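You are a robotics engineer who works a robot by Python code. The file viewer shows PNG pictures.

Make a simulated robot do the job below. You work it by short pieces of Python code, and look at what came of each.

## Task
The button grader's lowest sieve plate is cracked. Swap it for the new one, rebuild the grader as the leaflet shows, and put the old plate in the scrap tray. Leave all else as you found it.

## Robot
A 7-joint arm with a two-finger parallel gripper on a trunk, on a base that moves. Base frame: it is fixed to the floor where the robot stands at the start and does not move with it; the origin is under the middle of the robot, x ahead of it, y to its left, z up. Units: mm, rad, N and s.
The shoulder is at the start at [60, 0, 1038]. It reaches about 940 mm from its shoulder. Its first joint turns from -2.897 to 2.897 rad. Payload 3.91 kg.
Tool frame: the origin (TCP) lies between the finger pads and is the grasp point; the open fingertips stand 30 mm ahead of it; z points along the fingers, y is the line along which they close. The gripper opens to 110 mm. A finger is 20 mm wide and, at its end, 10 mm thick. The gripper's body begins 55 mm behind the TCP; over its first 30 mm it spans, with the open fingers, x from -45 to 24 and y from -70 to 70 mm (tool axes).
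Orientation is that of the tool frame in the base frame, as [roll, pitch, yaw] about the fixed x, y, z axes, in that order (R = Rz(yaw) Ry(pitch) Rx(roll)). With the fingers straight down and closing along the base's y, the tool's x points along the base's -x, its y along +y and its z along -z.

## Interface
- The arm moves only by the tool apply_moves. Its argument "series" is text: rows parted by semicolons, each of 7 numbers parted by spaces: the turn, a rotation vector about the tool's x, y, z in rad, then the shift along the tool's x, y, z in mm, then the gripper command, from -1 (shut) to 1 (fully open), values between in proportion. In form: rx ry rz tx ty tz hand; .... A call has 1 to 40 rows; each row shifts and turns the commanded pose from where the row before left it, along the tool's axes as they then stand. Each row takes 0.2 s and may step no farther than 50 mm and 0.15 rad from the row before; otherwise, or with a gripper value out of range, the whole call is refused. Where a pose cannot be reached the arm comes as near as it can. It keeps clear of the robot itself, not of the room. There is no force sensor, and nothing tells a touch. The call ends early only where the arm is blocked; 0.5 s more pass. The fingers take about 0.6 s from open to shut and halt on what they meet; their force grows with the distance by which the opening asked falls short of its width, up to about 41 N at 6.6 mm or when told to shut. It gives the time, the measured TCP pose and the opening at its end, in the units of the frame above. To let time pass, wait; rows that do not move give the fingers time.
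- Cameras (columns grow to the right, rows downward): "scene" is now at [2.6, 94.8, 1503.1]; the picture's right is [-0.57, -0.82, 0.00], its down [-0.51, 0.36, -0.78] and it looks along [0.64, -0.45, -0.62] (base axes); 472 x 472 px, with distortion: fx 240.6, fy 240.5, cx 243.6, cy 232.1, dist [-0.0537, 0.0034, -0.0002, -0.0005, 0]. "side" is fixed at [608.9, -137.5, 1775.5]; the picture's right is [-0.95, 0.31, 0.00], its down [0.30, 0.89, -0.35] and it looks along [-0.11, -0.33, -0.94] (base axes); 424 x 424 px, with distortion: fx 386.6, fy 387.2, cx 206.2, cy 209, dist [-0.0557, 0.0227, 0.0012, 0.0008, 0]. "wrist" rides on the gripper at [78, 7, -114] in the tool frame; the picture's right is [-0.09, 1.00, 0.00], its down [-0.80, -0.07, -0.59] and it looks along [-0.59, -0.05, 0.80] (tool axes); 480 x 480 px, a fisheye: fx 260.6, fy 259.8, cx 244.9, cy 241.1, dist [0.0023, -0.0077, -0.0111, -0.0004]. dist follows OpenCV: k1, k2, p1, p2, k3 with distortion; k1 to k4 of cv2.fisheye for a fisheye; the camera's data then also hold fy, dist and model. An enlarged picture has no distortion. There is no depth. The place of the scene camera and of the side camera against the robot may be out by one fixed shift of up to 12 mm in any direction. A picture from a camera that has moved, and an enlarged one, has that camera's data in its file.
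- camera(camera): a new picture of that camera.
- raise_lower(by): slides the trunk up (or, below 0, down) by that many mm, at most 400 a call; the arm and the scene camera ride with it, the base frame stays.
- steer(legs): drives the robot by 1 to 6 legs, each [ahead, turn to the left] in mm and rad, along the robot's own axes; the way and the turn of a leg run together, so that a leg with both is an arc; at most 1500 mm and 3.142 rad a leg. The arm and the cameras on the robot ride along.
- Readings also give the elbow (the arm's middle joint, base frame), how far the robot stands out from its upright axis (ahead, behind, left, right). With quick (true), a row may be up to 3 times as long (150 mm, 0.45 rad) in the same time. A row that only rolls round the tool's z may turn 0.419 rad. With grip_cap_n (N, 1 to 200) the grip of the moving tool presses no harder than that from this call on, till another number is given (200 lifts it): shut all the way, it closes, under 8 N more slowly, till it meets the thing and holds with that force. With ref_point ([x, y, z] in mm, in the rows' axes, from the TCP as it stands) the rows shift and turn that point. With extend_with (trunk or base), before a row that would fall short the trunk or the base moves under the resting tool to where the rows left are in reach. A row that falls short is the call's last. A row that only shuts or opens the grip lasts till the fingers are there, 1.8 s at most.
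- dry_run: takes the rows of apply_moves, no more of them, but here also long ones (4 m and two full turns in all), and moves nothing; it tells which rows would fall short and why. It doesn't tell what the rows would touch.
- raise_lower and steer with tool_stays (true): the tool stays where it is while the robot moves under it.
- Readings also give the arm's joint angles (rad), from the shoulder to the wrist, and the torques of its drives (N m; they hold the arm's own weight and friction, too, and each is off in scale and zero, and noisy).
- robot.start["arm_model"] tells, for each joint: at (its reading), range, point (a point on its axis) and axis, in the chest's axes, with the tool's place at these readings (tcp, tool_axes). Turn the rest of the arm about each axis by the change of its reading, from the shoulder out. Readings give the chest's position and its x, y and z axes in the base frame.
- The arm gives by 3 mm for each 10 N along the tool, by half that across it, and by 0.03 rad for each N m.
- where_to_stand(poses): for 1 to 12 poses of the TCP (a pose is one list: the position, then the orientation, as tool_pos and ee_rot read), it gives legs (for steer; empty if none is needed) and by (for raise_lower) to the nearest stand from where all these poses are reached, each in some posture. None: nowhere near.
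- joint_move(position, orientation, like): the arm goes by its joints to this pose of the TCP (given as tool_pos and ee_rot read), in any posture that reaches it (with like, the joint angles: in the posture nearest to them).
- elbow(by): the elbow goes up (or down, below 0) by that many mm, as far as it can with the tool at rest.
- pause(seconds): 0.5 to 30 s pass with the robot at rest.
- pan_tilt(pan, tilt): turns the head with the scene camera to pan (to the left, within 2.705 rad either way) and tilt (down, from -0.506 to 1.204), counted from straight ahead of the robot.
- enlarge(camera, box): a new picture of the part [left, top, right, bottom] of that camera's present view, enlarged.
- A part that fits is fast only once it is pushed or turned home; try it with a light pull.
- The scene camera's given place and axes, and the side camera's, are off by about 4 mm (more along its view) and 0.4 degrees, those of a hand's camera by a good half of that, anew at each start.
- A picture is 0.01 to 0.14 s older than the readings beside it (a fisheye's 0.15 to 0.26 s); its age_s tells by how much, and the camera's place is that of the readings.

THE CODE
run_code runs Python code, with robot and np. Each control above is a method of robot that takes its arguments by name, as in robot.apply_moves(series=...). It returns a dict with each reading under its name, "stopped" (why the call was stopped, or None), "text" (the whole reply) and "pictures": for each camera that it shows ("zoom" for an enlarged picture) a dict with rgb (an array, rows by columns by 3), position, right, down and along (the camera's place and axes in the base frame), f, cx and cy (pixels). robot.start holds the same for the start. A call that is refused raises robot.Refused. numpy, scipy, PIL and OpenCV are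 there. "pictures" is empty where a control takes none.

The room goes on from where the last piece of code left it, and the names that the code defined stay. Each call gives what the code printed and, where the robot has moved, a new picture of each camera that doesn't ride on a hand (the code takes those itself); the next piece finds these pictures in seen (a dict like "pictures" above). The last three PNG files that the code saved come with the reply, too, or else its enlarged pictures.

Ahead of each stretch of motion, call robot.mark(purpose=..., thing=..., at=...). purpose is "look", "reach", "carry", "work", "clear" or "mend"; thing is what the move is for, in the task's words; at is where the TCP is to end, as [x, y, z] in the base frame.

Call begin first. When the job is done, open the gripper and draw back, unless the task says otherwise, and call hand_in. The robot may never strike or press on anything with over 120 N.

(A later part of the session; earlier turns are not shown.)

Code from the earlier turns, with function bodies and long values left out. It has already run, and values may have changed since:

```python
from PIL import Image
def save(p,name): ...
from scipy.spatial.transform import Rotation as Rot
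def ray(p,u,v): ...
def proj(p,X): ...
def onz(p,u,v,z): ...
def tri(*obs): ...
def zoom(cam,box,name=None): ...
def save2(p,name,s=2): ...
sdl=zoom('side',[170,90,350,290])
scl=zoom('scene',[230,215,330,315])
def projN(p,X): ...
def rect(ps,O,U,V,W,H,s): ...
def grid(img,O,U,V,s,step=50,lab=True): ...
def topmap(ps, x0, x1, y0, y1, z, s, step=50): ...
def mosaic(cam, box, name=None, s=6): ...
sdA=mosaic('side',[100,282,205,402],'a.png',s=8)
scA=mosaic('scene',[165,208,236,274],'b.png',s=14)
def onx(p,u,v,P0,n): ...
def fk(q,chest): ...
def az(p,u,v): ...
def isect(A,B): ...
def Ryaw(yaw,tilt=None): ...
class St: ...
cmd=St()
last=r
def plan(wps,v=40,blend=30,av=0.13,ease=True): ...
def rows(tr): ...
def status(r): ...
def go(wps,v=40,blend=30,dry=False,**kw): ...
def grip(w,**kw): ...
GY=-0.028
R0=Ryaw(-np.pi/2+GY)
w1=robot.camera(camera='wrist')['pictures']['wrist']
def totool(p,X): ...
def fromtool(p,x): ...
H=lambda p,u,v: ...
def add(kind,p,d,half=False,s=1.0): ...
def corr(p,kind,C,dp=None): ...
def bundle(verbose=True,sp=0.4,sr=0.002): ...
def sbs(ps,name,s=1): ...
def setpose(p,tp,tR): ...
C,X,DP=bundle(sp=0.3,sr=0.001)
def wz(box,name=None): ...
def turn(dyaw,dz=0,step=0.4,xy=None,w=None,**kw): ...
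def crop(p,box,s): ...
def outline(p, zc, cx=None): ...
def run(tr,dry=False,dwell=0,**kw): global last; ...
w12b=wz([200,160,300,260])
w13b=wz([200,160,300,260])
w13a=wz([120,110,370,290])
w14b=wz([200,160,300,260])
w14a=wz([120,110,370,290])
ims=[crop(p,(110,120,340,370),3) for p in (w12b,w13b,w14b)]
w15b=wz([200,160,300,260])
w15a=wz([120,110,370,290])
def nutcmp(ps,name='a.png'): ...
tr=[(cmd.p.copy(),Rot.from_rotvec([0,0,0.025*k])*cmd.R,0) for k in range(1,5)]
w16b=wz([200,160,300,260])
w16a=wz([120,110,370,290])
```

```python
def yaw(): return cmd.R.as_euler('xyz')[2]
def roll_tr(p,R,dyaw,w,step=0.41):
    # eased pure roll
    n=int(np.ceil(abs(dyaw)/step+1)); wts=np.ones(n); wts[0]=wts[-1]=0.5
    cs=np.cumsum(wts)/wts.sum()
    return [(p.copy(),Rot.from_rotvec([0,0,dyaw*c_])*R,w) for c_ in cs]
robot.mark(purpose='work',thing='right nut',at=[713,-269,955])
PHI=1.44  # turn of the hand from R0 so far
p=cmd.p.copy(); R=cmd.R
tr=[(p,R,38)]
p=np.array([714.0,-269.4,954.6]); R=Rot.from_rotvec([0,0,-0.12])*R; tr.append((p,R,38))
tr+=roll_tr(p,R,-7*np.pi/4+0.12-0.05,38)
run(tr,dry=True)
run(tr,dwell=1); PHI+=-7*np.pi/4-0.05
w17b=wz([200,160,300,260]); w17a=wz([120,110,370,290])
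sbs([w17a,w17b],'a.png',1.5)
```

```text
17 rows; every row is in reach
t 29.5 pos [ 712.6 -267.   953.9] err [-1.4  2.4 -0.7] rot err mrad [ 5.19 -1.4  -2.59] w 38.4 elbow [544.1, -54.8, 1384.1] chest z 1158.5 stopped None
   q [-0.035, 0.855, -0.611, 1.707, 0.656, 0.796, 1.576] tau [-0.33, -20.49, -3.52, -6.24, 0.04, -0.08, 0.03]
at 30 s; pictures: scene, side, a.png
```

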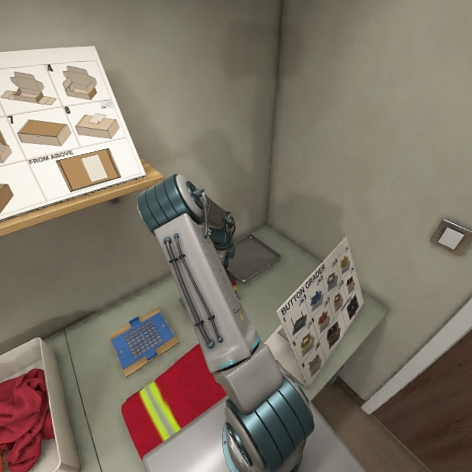

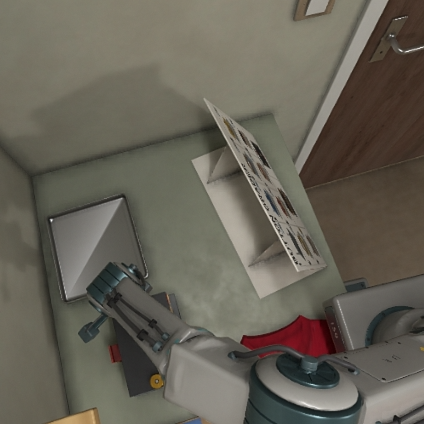

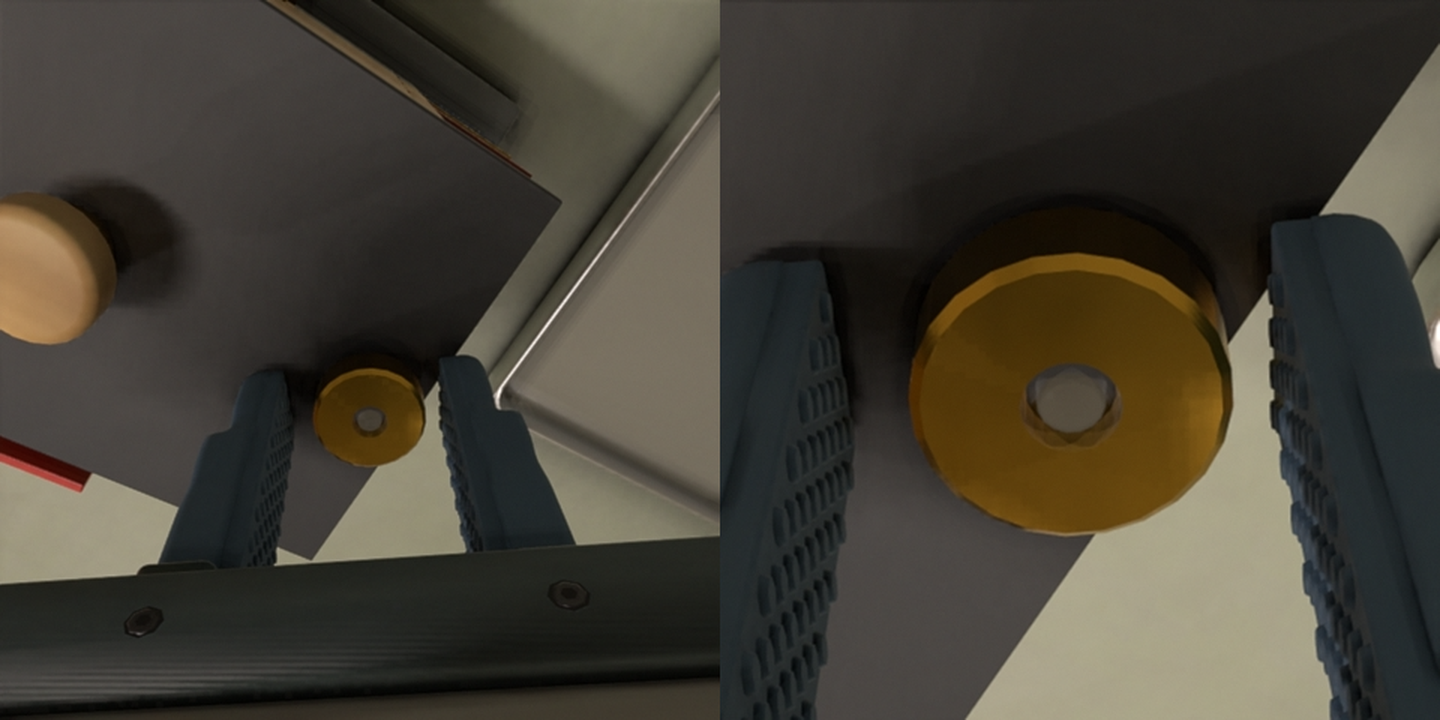

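```python
p=np.array([714.3,-270.3,954.6])
run([(p,cmd.R,30),(p,cmd.R,0)]+roll_tr(p,cmd.R,np.pi,0,0.35),dwell=1); PHI+=np.pi
w18b=wz([200,160,300,260]); w18a=wz([120,110,370,290])
sbs([w17a,w18a],'b.png',1.5); nutcmp([w16b,w17b,w18b])
```

```text
t 33.0 pos [ 713.9 -269.2  953.8] err [-0.4  1.1 -0.8] rot err mrad [-3.   -1.97  8.99] w 25.2 elbow [481.1, -172.2, 1407.4] chest z 1158.5 stopped None
   q [0.501, 0.763, 0.15, 1.705, -0.166, 0.684, -0.948] tau [0.94, -19.51, 0.92, -5.6, -0.29, 0.05, -0.07]
at 33 s; pictures: scene, side, b.png, a.png
```

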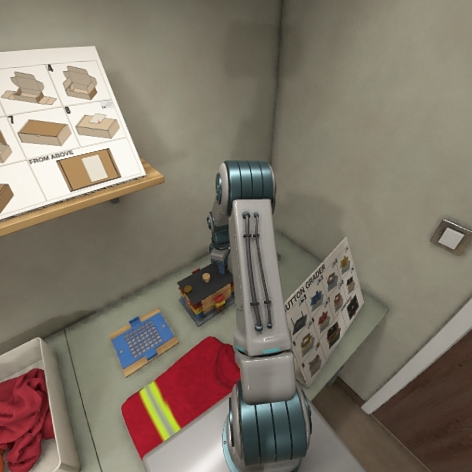

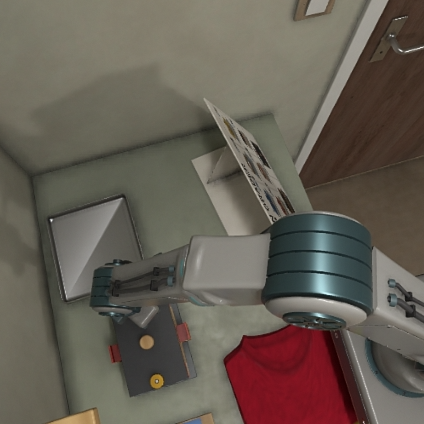

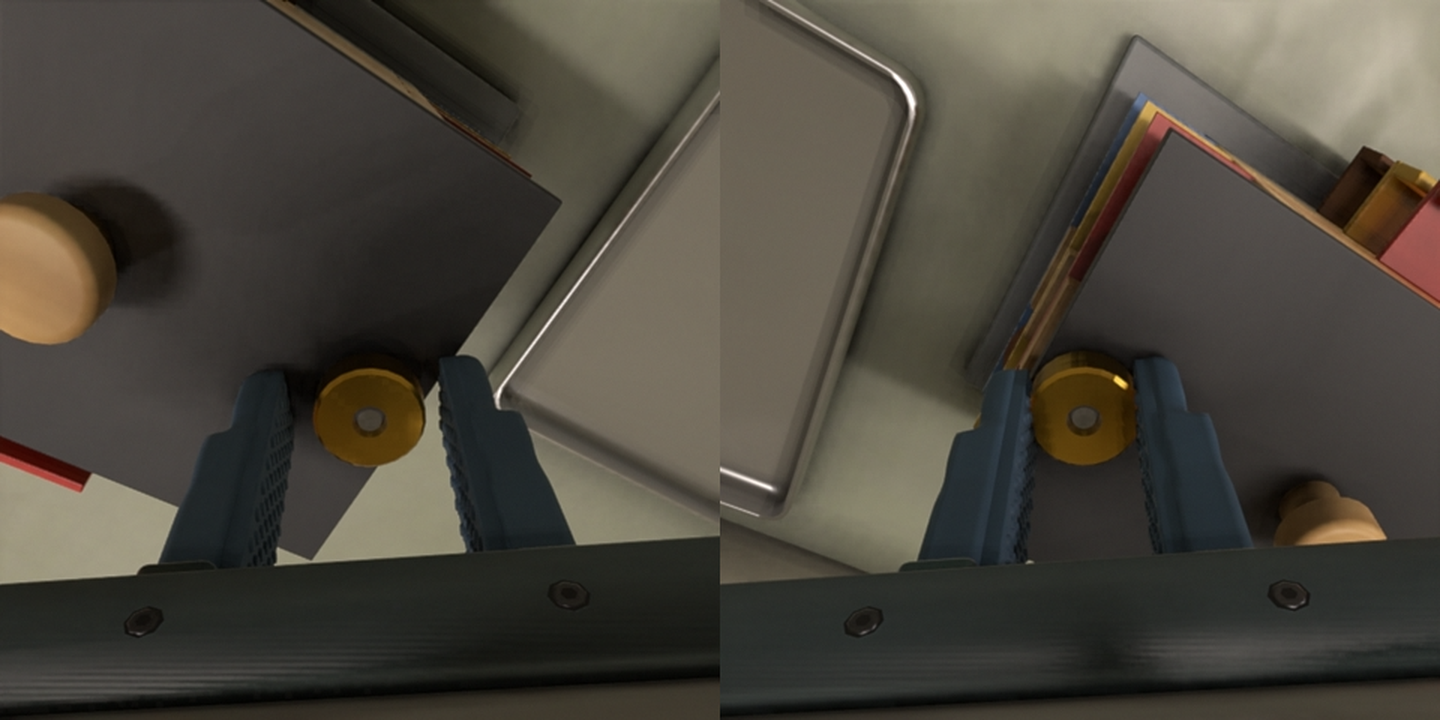

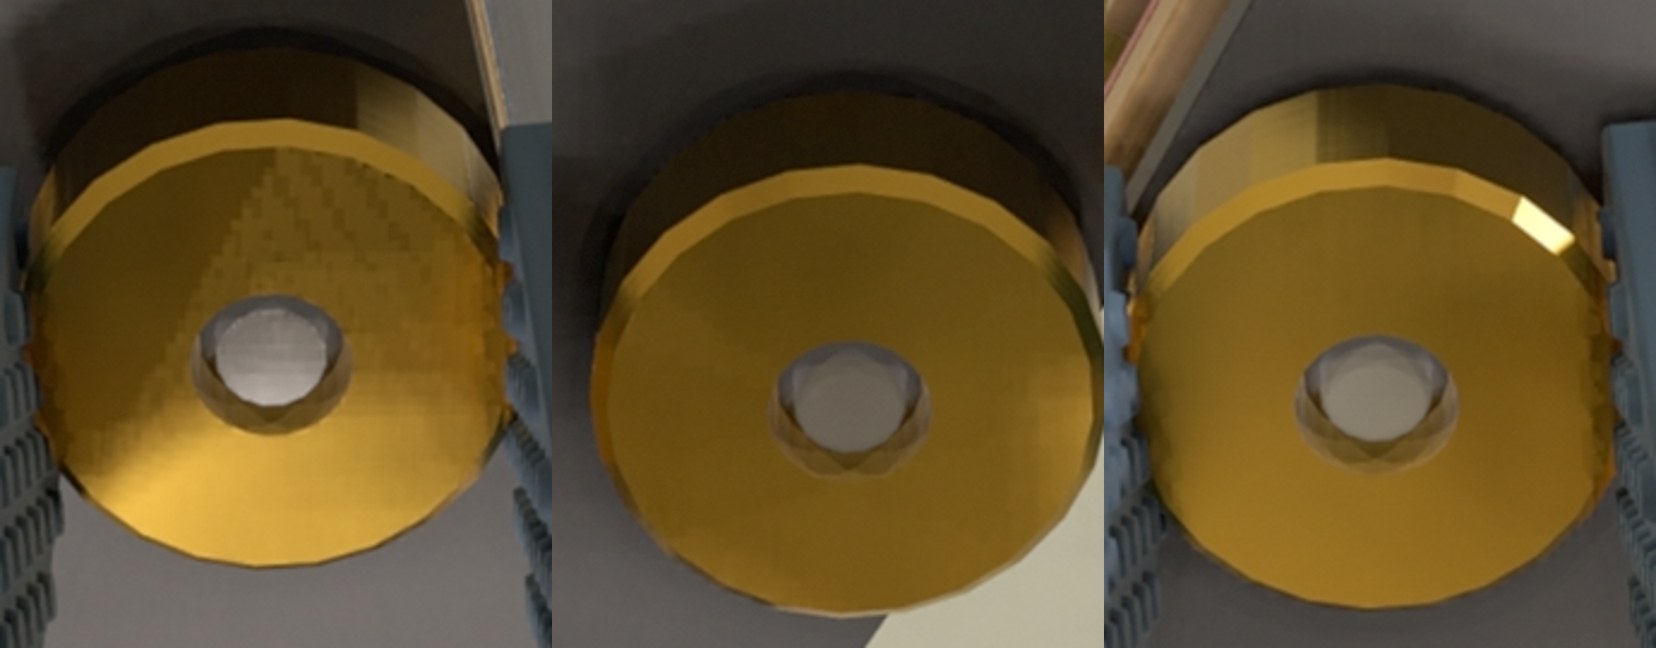

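```python
p=cmd.p+[0,0,2.5]; R=Rot.from_rotvec([0,0,0.14])*cmd.R
run([(p,R,0)]+roll_tr(p,R,0.75*np.pi-0.14,0,0.41),dwell=1); PHI+=0.75*np.pi
w19b=wz([200,160,300,260]); w19a=wz([120,110,370,290])
nutcmp([w16b,w18b,w19b]); print(PHI)
```

```text
t 34.9 pos [ 713.5 -268.6  955.6] err [-0.8  1.7 -1.5] rot err mrad [ 1.56 -0.33  2.8 ] w 25.2 elbow [436.9, -261.9, 1377.6] chest z 1158.6 stopped None
   q [0.88, 0.888, 0.702, 1.705, -0.74, 0.834, -2.876] tau [0.2, -22.45, 5.71, -7.28, -0.21, -0.23, -0.07]
1.3899999999999997
at 35 s; pictures: scene, side, a.png
```

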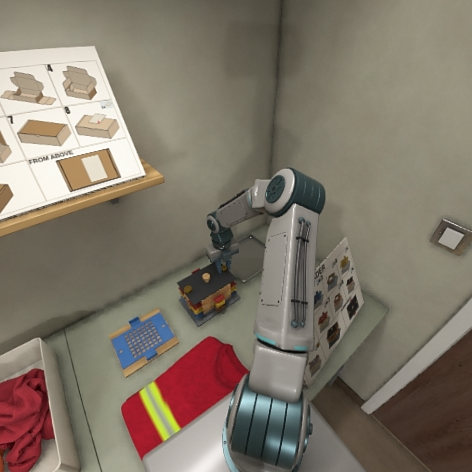

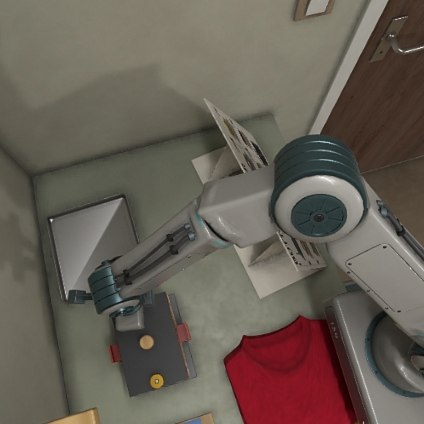

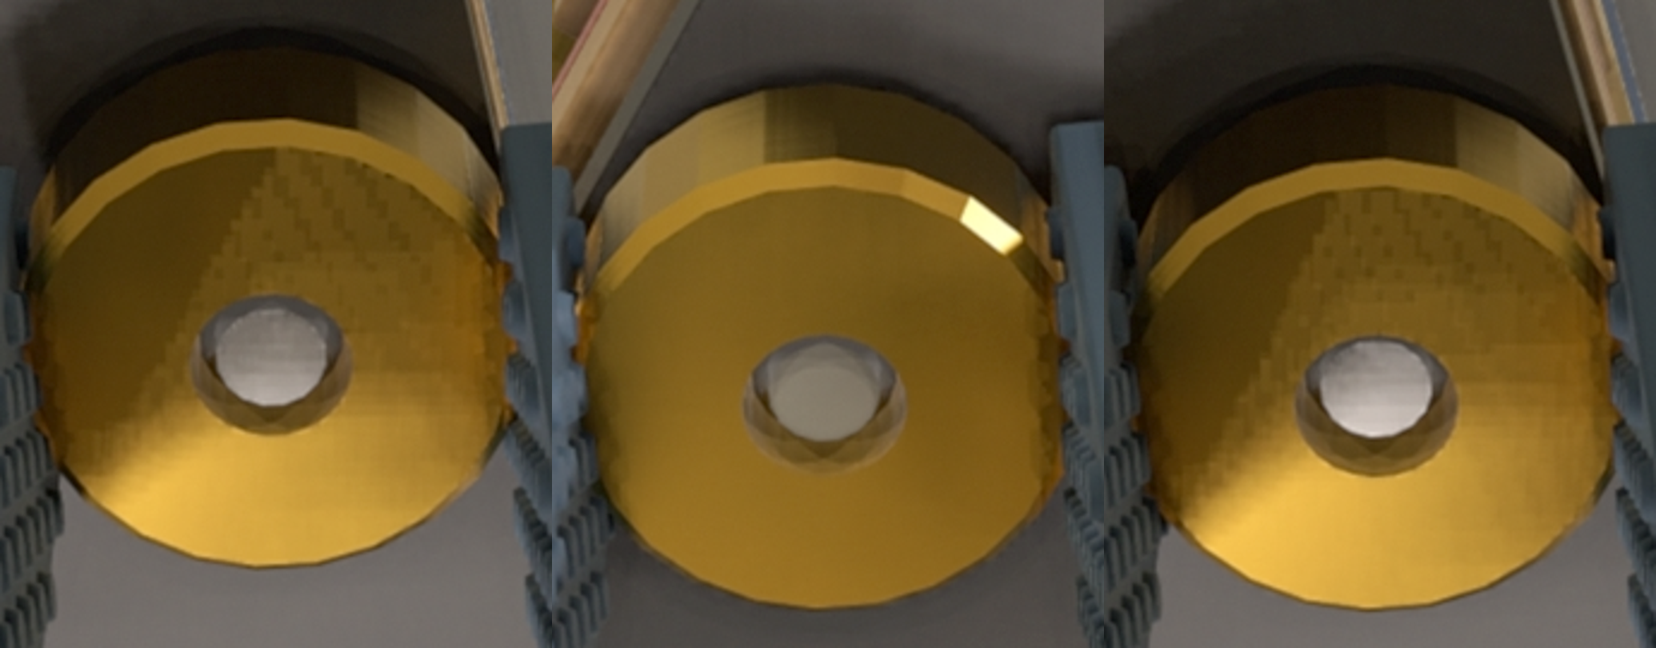

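```python
def stroke(xy,z,ang,lift,back=None,dwell=1,dry=False):
    # open, wind back, grip at height z, turn by ang while biasing z by lift
    global PHI
    back=ang if back is None else back; s=np.sign(ang)
    R=cmd.R; tr=[(cmd.p.copy(),R,38)]
    p=np.array([*xy,z]); R=Rot.from_rotvec([0,0,-s*0.12])*R; tr.append((p,R,38))
    tr+=roll_tr(p,R,-back+s*0.12,38); R=tr[-1][1]
    tr+=[(p,R,0)]
    if dry: return run(tr,dry=True)
    run(tr); 
    p=p+[0,0,lift]; R=Rot.from_rotvec([0,0,s*0.12])*R
    tr=[(p,R,0)]+roll_tr(p,R,ang-s*0.12,0)
    run(tr,dwell=dwell); PHI+=ang-back
stroke([714.3,-270.2],955.7,2*np.pi,3,dry=True)
stroke([714.3,-270.2],955.7,2*np.pi,3)
w20b=wz([200,160,300,260]); w20a=wz([120,110,370,290])
nutcmp([w16b,w19b,w20b]); print(PHI)
```

```text
20 rows; every row is in reach
t 39.9 pos [ 713.1 -268.5  955.4] err [-1.2  1.7 -0.3] rot err mrad [ 1.91 -3.47 -0.2 ] w 25.2 elbow [557.1, -30.2, 1368.2] chest z 1158.5 stopped None
   q [-0.133, 0.915, -0.764, 1.709, 0.81, 0.86, 2.257] tau [-0.6, -21.07, -4.02, -5.51, 0.12, -0.08, -0.02]
t 43.9 pos [ 712.5 -267.3  956.2] err [-1.8  2.9 -2.5] rot err mrad [-0.37  1.1   2.8 ] w 25.2 elbow [433.0, -261.6, 1375.4] chest z 1158.6 stopped None
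   q [0.885, 0.89, 0.71, 1.705, -0.747, 0.841, -2.869] tau [0.4, -22.73, 6.11, -7.6, -0.36, -0.59, -0.04]
1.3899999999999997
at 44 s; pictures: scene, side, a.png
```

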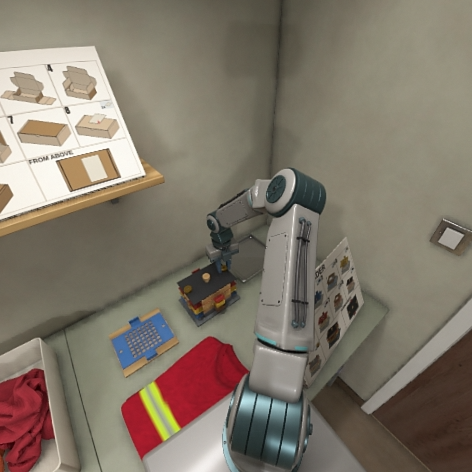

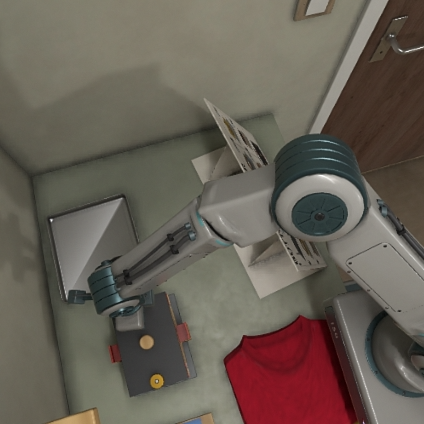

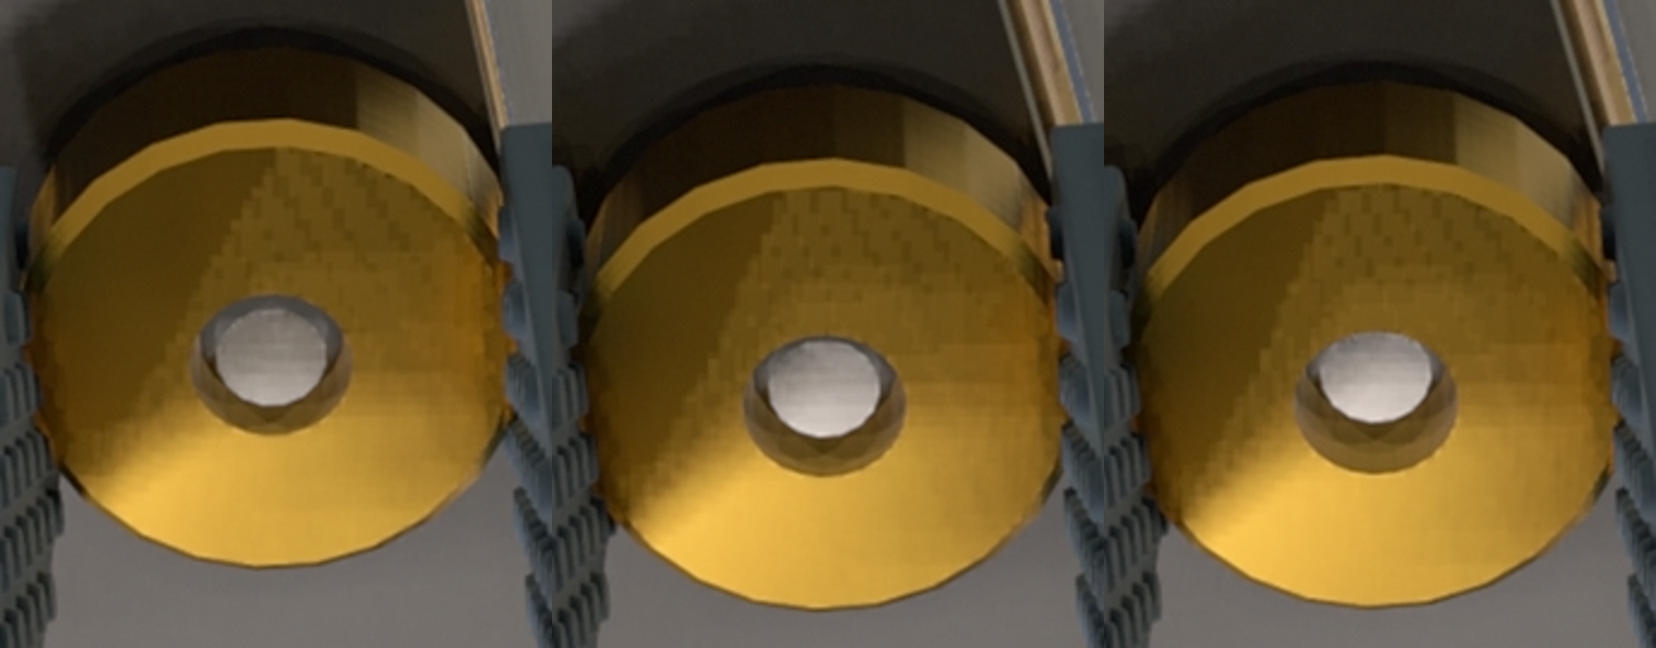

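```python
stroke([714.2,-270.0],956.9,2*np.pi,4)
w21b=wz([200,160,300,260]); w21a=wz([120,110,370,290])
nutcmp([w19b,w20b,w21b]); print(PHI)
```

```text
t 48.9 pos [ 712.1 -267.2  956.1] err [-2.1  2.8 -0.8] rot err mrad [ 2.54 -0.54 -1.2 ] w 25.2 elbow [556.3, -33.1, 1369.0] chest z 1158.5 stopped None
   q [-0.127, 0.909, -0.759, 1.707, 0.801, 0.866, 2.26] tau [-0.24, -20.8, -4.49, -5.36, 0.0, -0.08, -0.1]
t 52.9 pos [ 712.6 -268.6  957.3] err [-1.6  1.4 -3.6] rot err mrad [2.17 2.61 4.79] w 25.2 elbow [438.1, -260.1, 1378.2] chest z 1158.3 stopped None
   q [0.88, 0.881, 0.7, 1.705, -0.731, 0.838, -2.882] tau [0.38, -24.78, 6.7, -8.53, -0.26, -0.35, -0.03]
1.3899999999999997
at 53 s; pictures: scene, side, a.png
```

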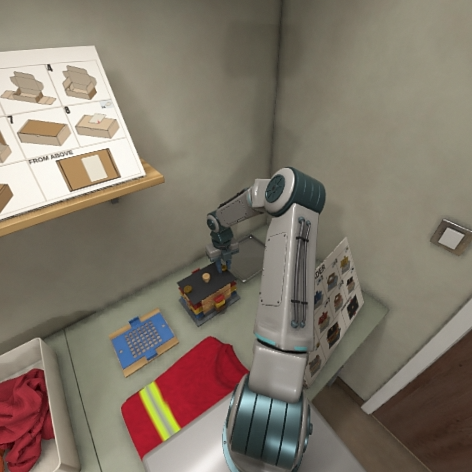

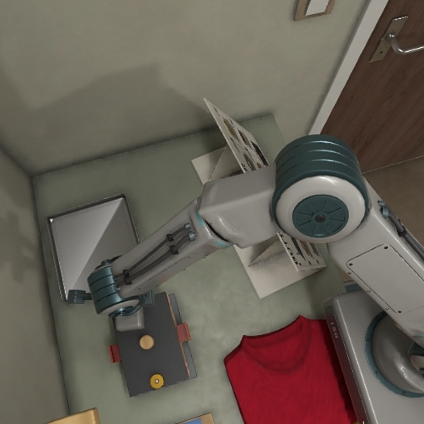

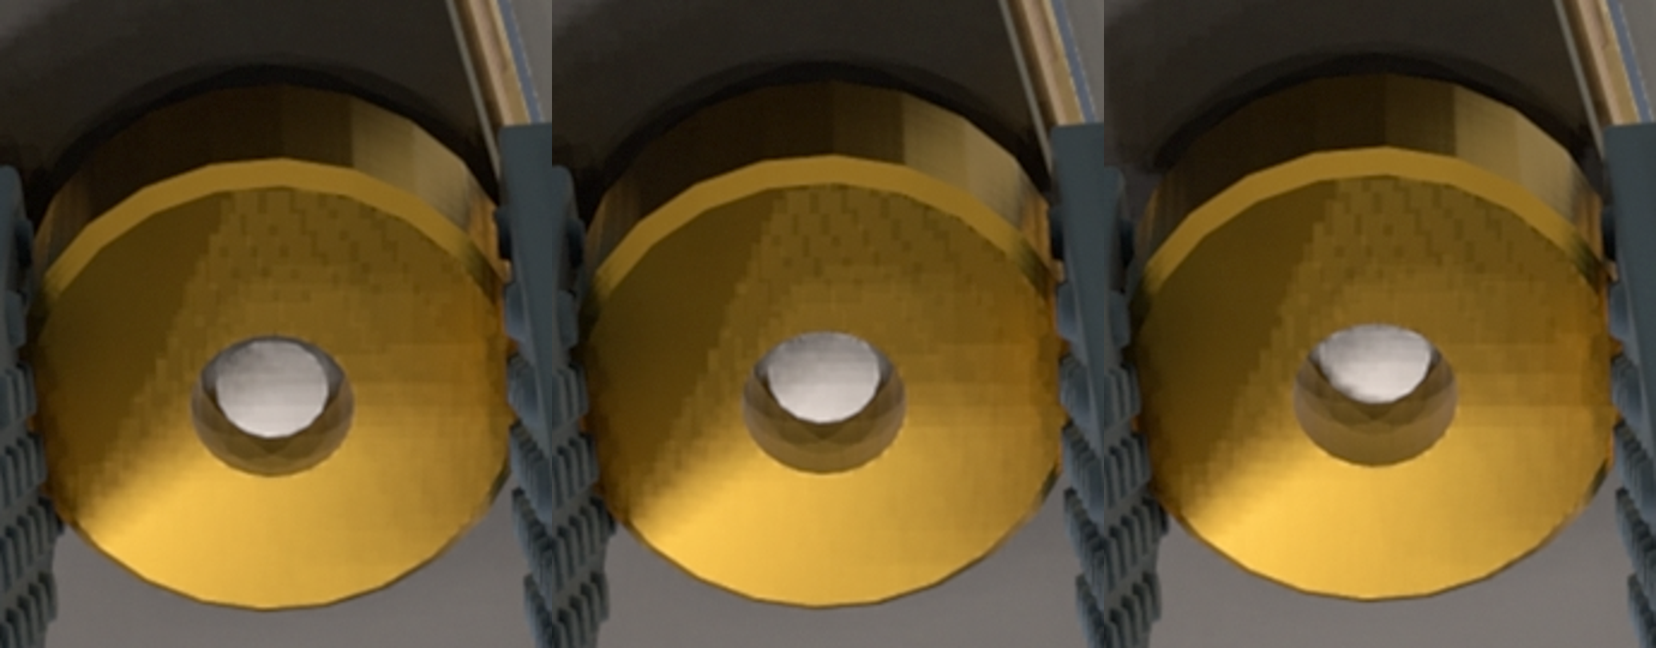

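```python
TURNS_B=2.9; zB=956.9; pics=[]
def is_free(): return last['joint torques'][3]>-6.9 and last['tool_pos'][2]-cmd.p[2]>-2.0
for i in range(3):
    zB+=1.0; stroke([714.2,-270.0],zB,2*np.pi,4); TURNS_B+=1
    pics.append(wz([200,160,300,260]))
    if is_free(): print('free'); break
nutcmp(([w21b]+pics)[-3:]); print(TURNS_B)
```

```text
t 58.5 pos [ 712.6 -268.6  956.8] err [-1.6  1.4 -1.1] rot err mrad [2.74 0.44 2.8 ] w 25.2 elbow [557.7, -30.9, 1368.4] chest z 1158.3 stopped None
   q [-0.134, 0.913, -0.768, 1.705, 0.805, 0.871, 2.258] tau [-1.97, -20.54, -3.91, -6.15, 0.3, 0.12, 0.01]
t 62.5 pos [ 712.6 -269.4  959.5] err [-1.6  0.6 -2.4] rot err mrad [-0.73  4.24 -1.2 ] w 25.2 elbow [434.3, -258.3, 1376.4] chest z 1158.3 stopped None
   q [0.874, 0.88, 0.696, 1.703, -0.73, 0.841, -2.876] tau [-1.37, -23.18, 7.7, -7.2, 0.05, -0.89, 0.0]
t 67.5 pos [ 712.4 -269.4  959.2] err [-1.8  0.6  0.3] rot err mrad [ 0.58 -0.12  1.8 ] w 25.2 elbow [558.9, -25.5, 1366.3] chest z 1158.3 stopped None
   q [-0.15, 0.922, -0.794, 1.707, 0.826, 0.881, 2.246] tau [-1.82, -20.45, -3.97, -6.22, 0.27, 0.05, 0.01]
t 71.6 pos [ 713.4 -267.6  962. ] err [-0.8  2.4 -0.9] rot err mrad [-6.82  4.49  5.81] w 25.2 elbow [435.4, -253.3, 1382.1] chest z 1158.3 stopped None
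   q [0.867, 0.869, 0.689, 1.705, -0.721, 0.841, -2.887] tau [-1.47, -20.46, 7.0, -6.3, 0.2, -0.78, -0.01]
free
4.9
at 72 s; pictures: scene, side, a.png
```

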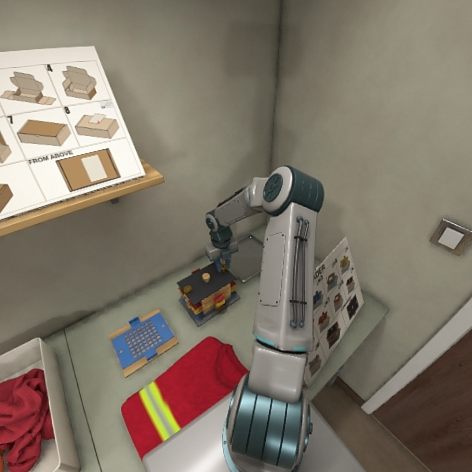

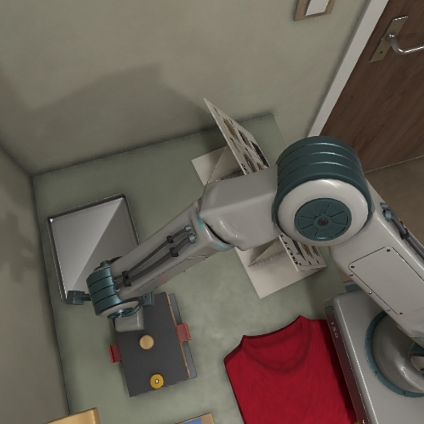

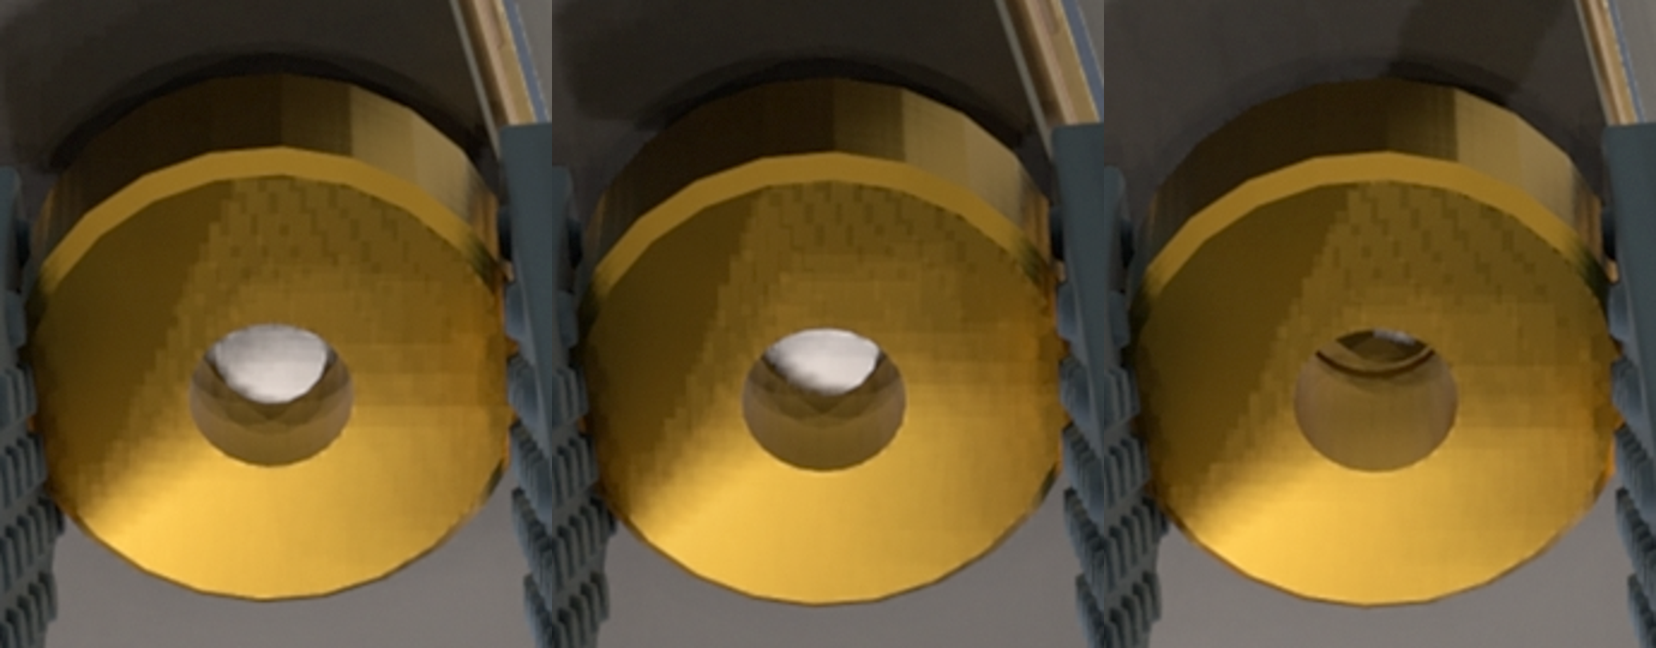

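```python
qs=corr(scA,'scene',C)
print('base bottom',onx(qs,317,866,X['baseL'],np.array([1,-0.028,0])),onx(qs,927,601,X['baseR'],np.array([1,-0.028,0])))
qd=corr(sdl,'side',C); qc=corr(scl,'scene',C)
print('foot corner',tri((corr(zoom('side',[230,270,300,340]),'side',C),0,0),(qc,56,349))[0] if 0 else onz(qc,56,349,801))
R90=Ryaw(-np.pi+GY)
nutB_pic=pics[-1]
robot.mark(purpose='carry',thing='right nut',at=[555,-245,831])
NB=np.array([555,-245,831.])
p=cmd.p.copy()
wps=[(p+[0,0,16],None,0,12),(p+[-10,0,32],Rot.from_rotvec([0,0,-0.25])*cmd.R),([575,-250,975],Ryaw(-2.0)),([555,-245,885],R90),([555,-245,845],R90,0,20)]
go(wps,v=45,blend=[6,20,50,20],dry=True)
go(wps,v=45,blend=[6,20,50,20],dwell=1)
w22a=wz([120,110,370,290]); w22=robot.camera(camera='wrist')['pictures']['wrist']; setpose(w22,cmd.p.copy(),cmd.R); save2(w22,'a.png')
sdD=mosaic('side',[100,282,205,402],s=8); 
```

```text
base bottom [643.61 -93.19 800.92] [ 638.83 -289.07  799.71]
foot corner [ 443.51 -212.34  801.  ]
29 rows; every row is in reach
t 77.7 pos [ 552.5 -244.8  845.3] err [-2.5  0.2  0.3] rot err mrad [-0.56  1.02  0.41] w 25.2 elbow [487.3, -190.5, 1393.2] chest z 1158.3 stopped None
   q [0.522, 0.813, -0.012, 2.187, 0.068, 0.141, -0.668] tau [-0.76, -17.72, 0.75, -2.81, 0.09, -0.21, 0.05]
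at 78 s; pictures: scene, side, a.png
```

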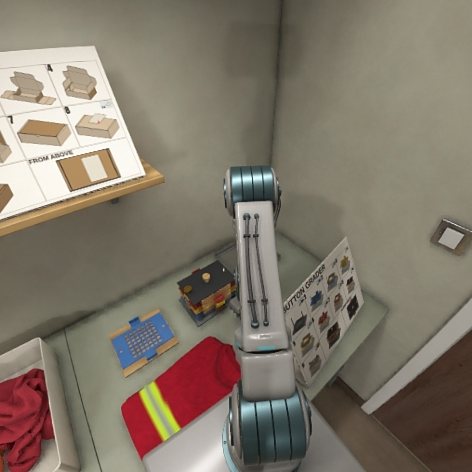

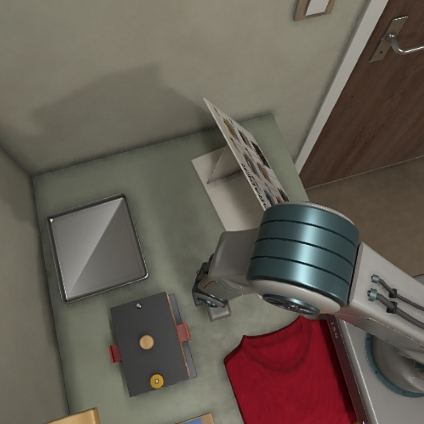

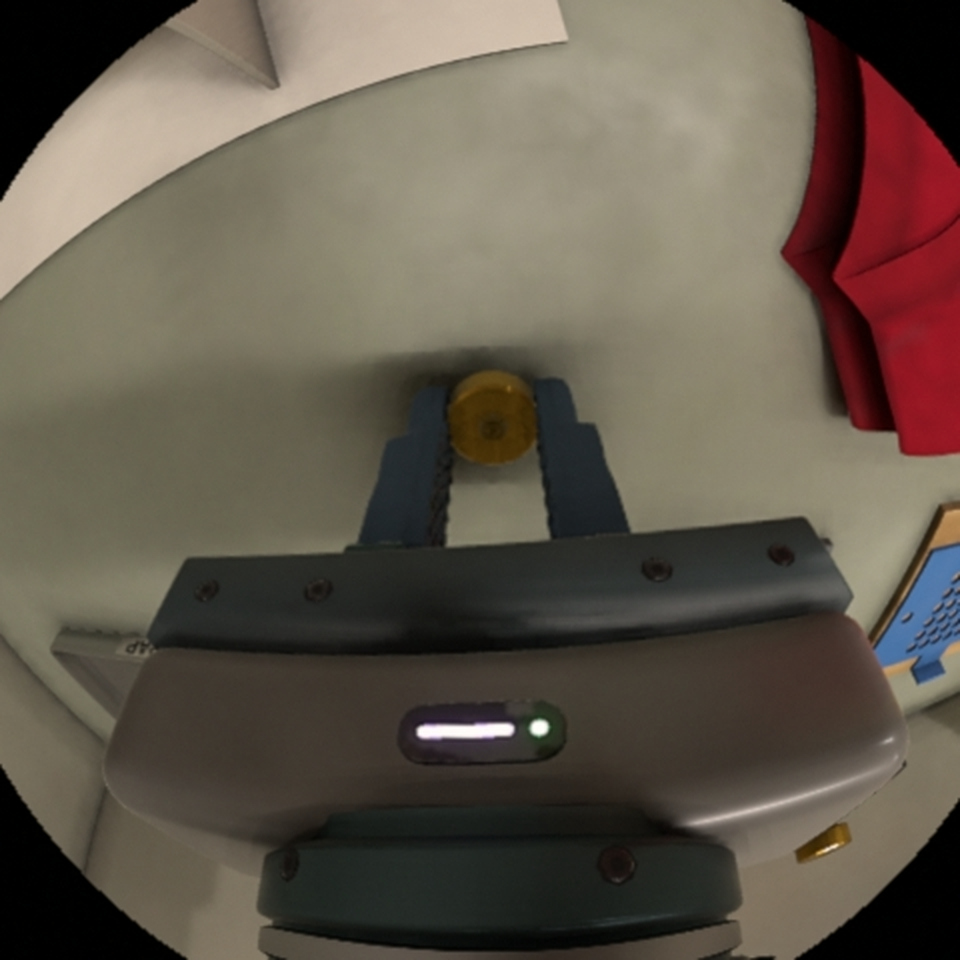

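```python
setpose(w1,np.array([660,-330,1090.]),R0)
print(tri(H(corr(w22,'wrist',C),567,41),H(corr(w1,'wrist',C),746,369),(qc,56,349)))
print(tri(H(corr(w22,'wrist',C),567,41),(qc,56,349)))
go([([555,-245,831.5],)],v=8,dwell=1)
w23b=wz([200,160,300,260]); save2(w23b,'a.png')
```

```text
(array([ 442.64, -212.56,  801.46]), [1.08, 1.76, 0.7])
(array([ 443.11, -211.83,  801.79]), [0.2, 0.2])
t 78.6 pos [ 551.7 -243.5  832. ] err [-3.3  1.5  0.5] rot err mrad [-0.56  1.02  0.41] w 25.2 elbow [490.2, -197.3, 1383.0] chest z 1158.4 stopped None
   q [0.522, 0.85, -0.01, 2.176, 0.068, 0.115, -0.667] tau [-0.46, -18.23, 0.57, -2.47, 0.04, -0.28, -0.04]
at 79 s; pictures: scene, side, a.png
```

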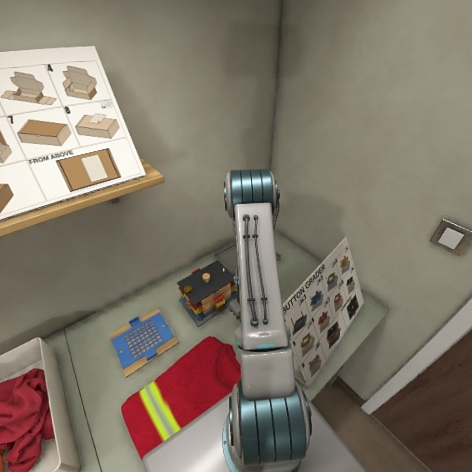

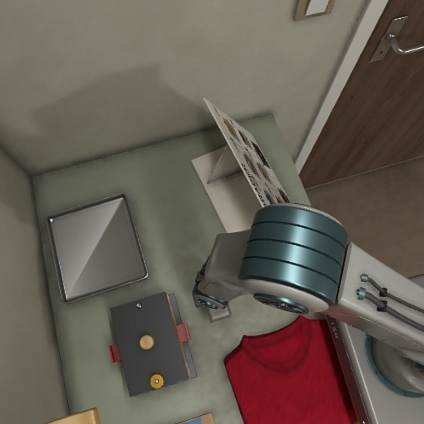

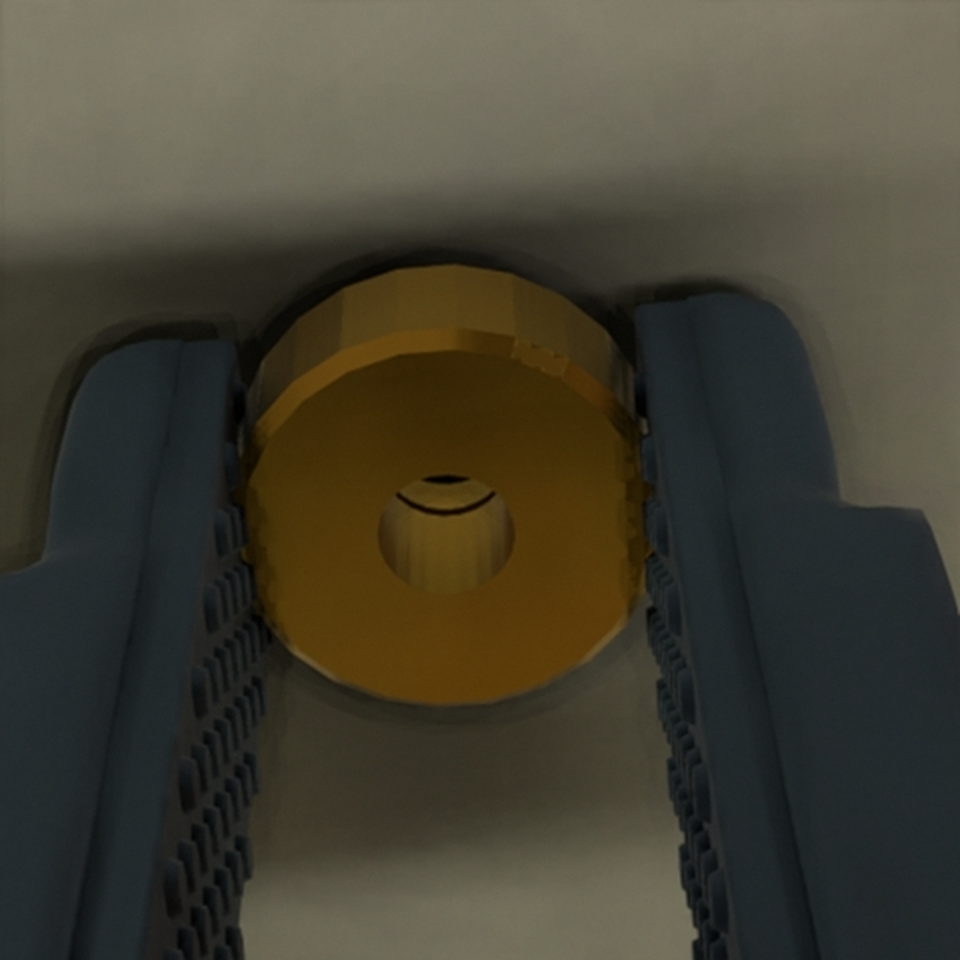

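```python
def Rphi(phi): return Ryaw(-np.pi/2+GY+phi)
robot.mark(purpose='clear',thing='right nut',at=[555,-245,860])
run([(np.array([555,-245,830.8]),R90,0),(np.array([555,-245,830.8]),R90,38)])
w24b=wz([200,160,300,260]); sbs([w23b,w24b],'b.png',1.5)
robot.mark(purpose='reach',thing='left nut',at=[718,-115,955])
PHI=-4.32
wps=[([555,-245,865],R90,38),([590,-215,995],Rphi(-2.8)),([718,-115,1000],Rphi(PHI+0.12),42),([718,-115,972],Rphi(PHI),42,20)]
go(wps,v=45,blend=[15,50,15],dry=True)
go(wps,v=45,blend=[15,50,15],dwell=1)
w25a=wz([120,110,370,290]); w25b=wz([200,160,300,260]); sbs([w25a,w25b],'a.png',2)
A_=sdA['rgb'].astype(float);B_=sdD['rgb'].astype(float)[:A_.shape[0],:A_.shape[1]]
Image.fromarray(np.dstack([A_.mean(2),B_.mean(2),B_.mean(2)]).clip(0,255).astype(np.uint8)).save('c.png')
```

```text
t 79.7 pos [ 554.3 -244.2  830.7] err [-0.7  0.8 -0.1] rot err mrad [-0.56  1.02  0.41] w 38.1 elbow [491.7, -197.2, 1377.5] chest z 1158.3 stopped None
   q [0.522, 0.853, -0.01, 2.173, 0.068, 0.115, -0.667] tau [0.06, -18.64, 0.63, -2.2, 0.02, -0.18, -0.02]
26 rows; every row is in reach
t 85.3 pos [ 717.1 -111.6  972.7] err [-0.9  3.4  0.7] rot err mrad [0.42 3.37 1.61] w 40.8 elbow [516.3, 68.3, 1401.1] chest z 1158.8 stopped None
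   q [-0.48, 0.796, -0.782, 1.895, 0.785, 0.792, 1.939] tau [0.05, -18.42, -4.06, -4.95, 0.07, -0.25, -0.07]
at 85 s; pictures: scene, side, b.png, a.png, c.png
```

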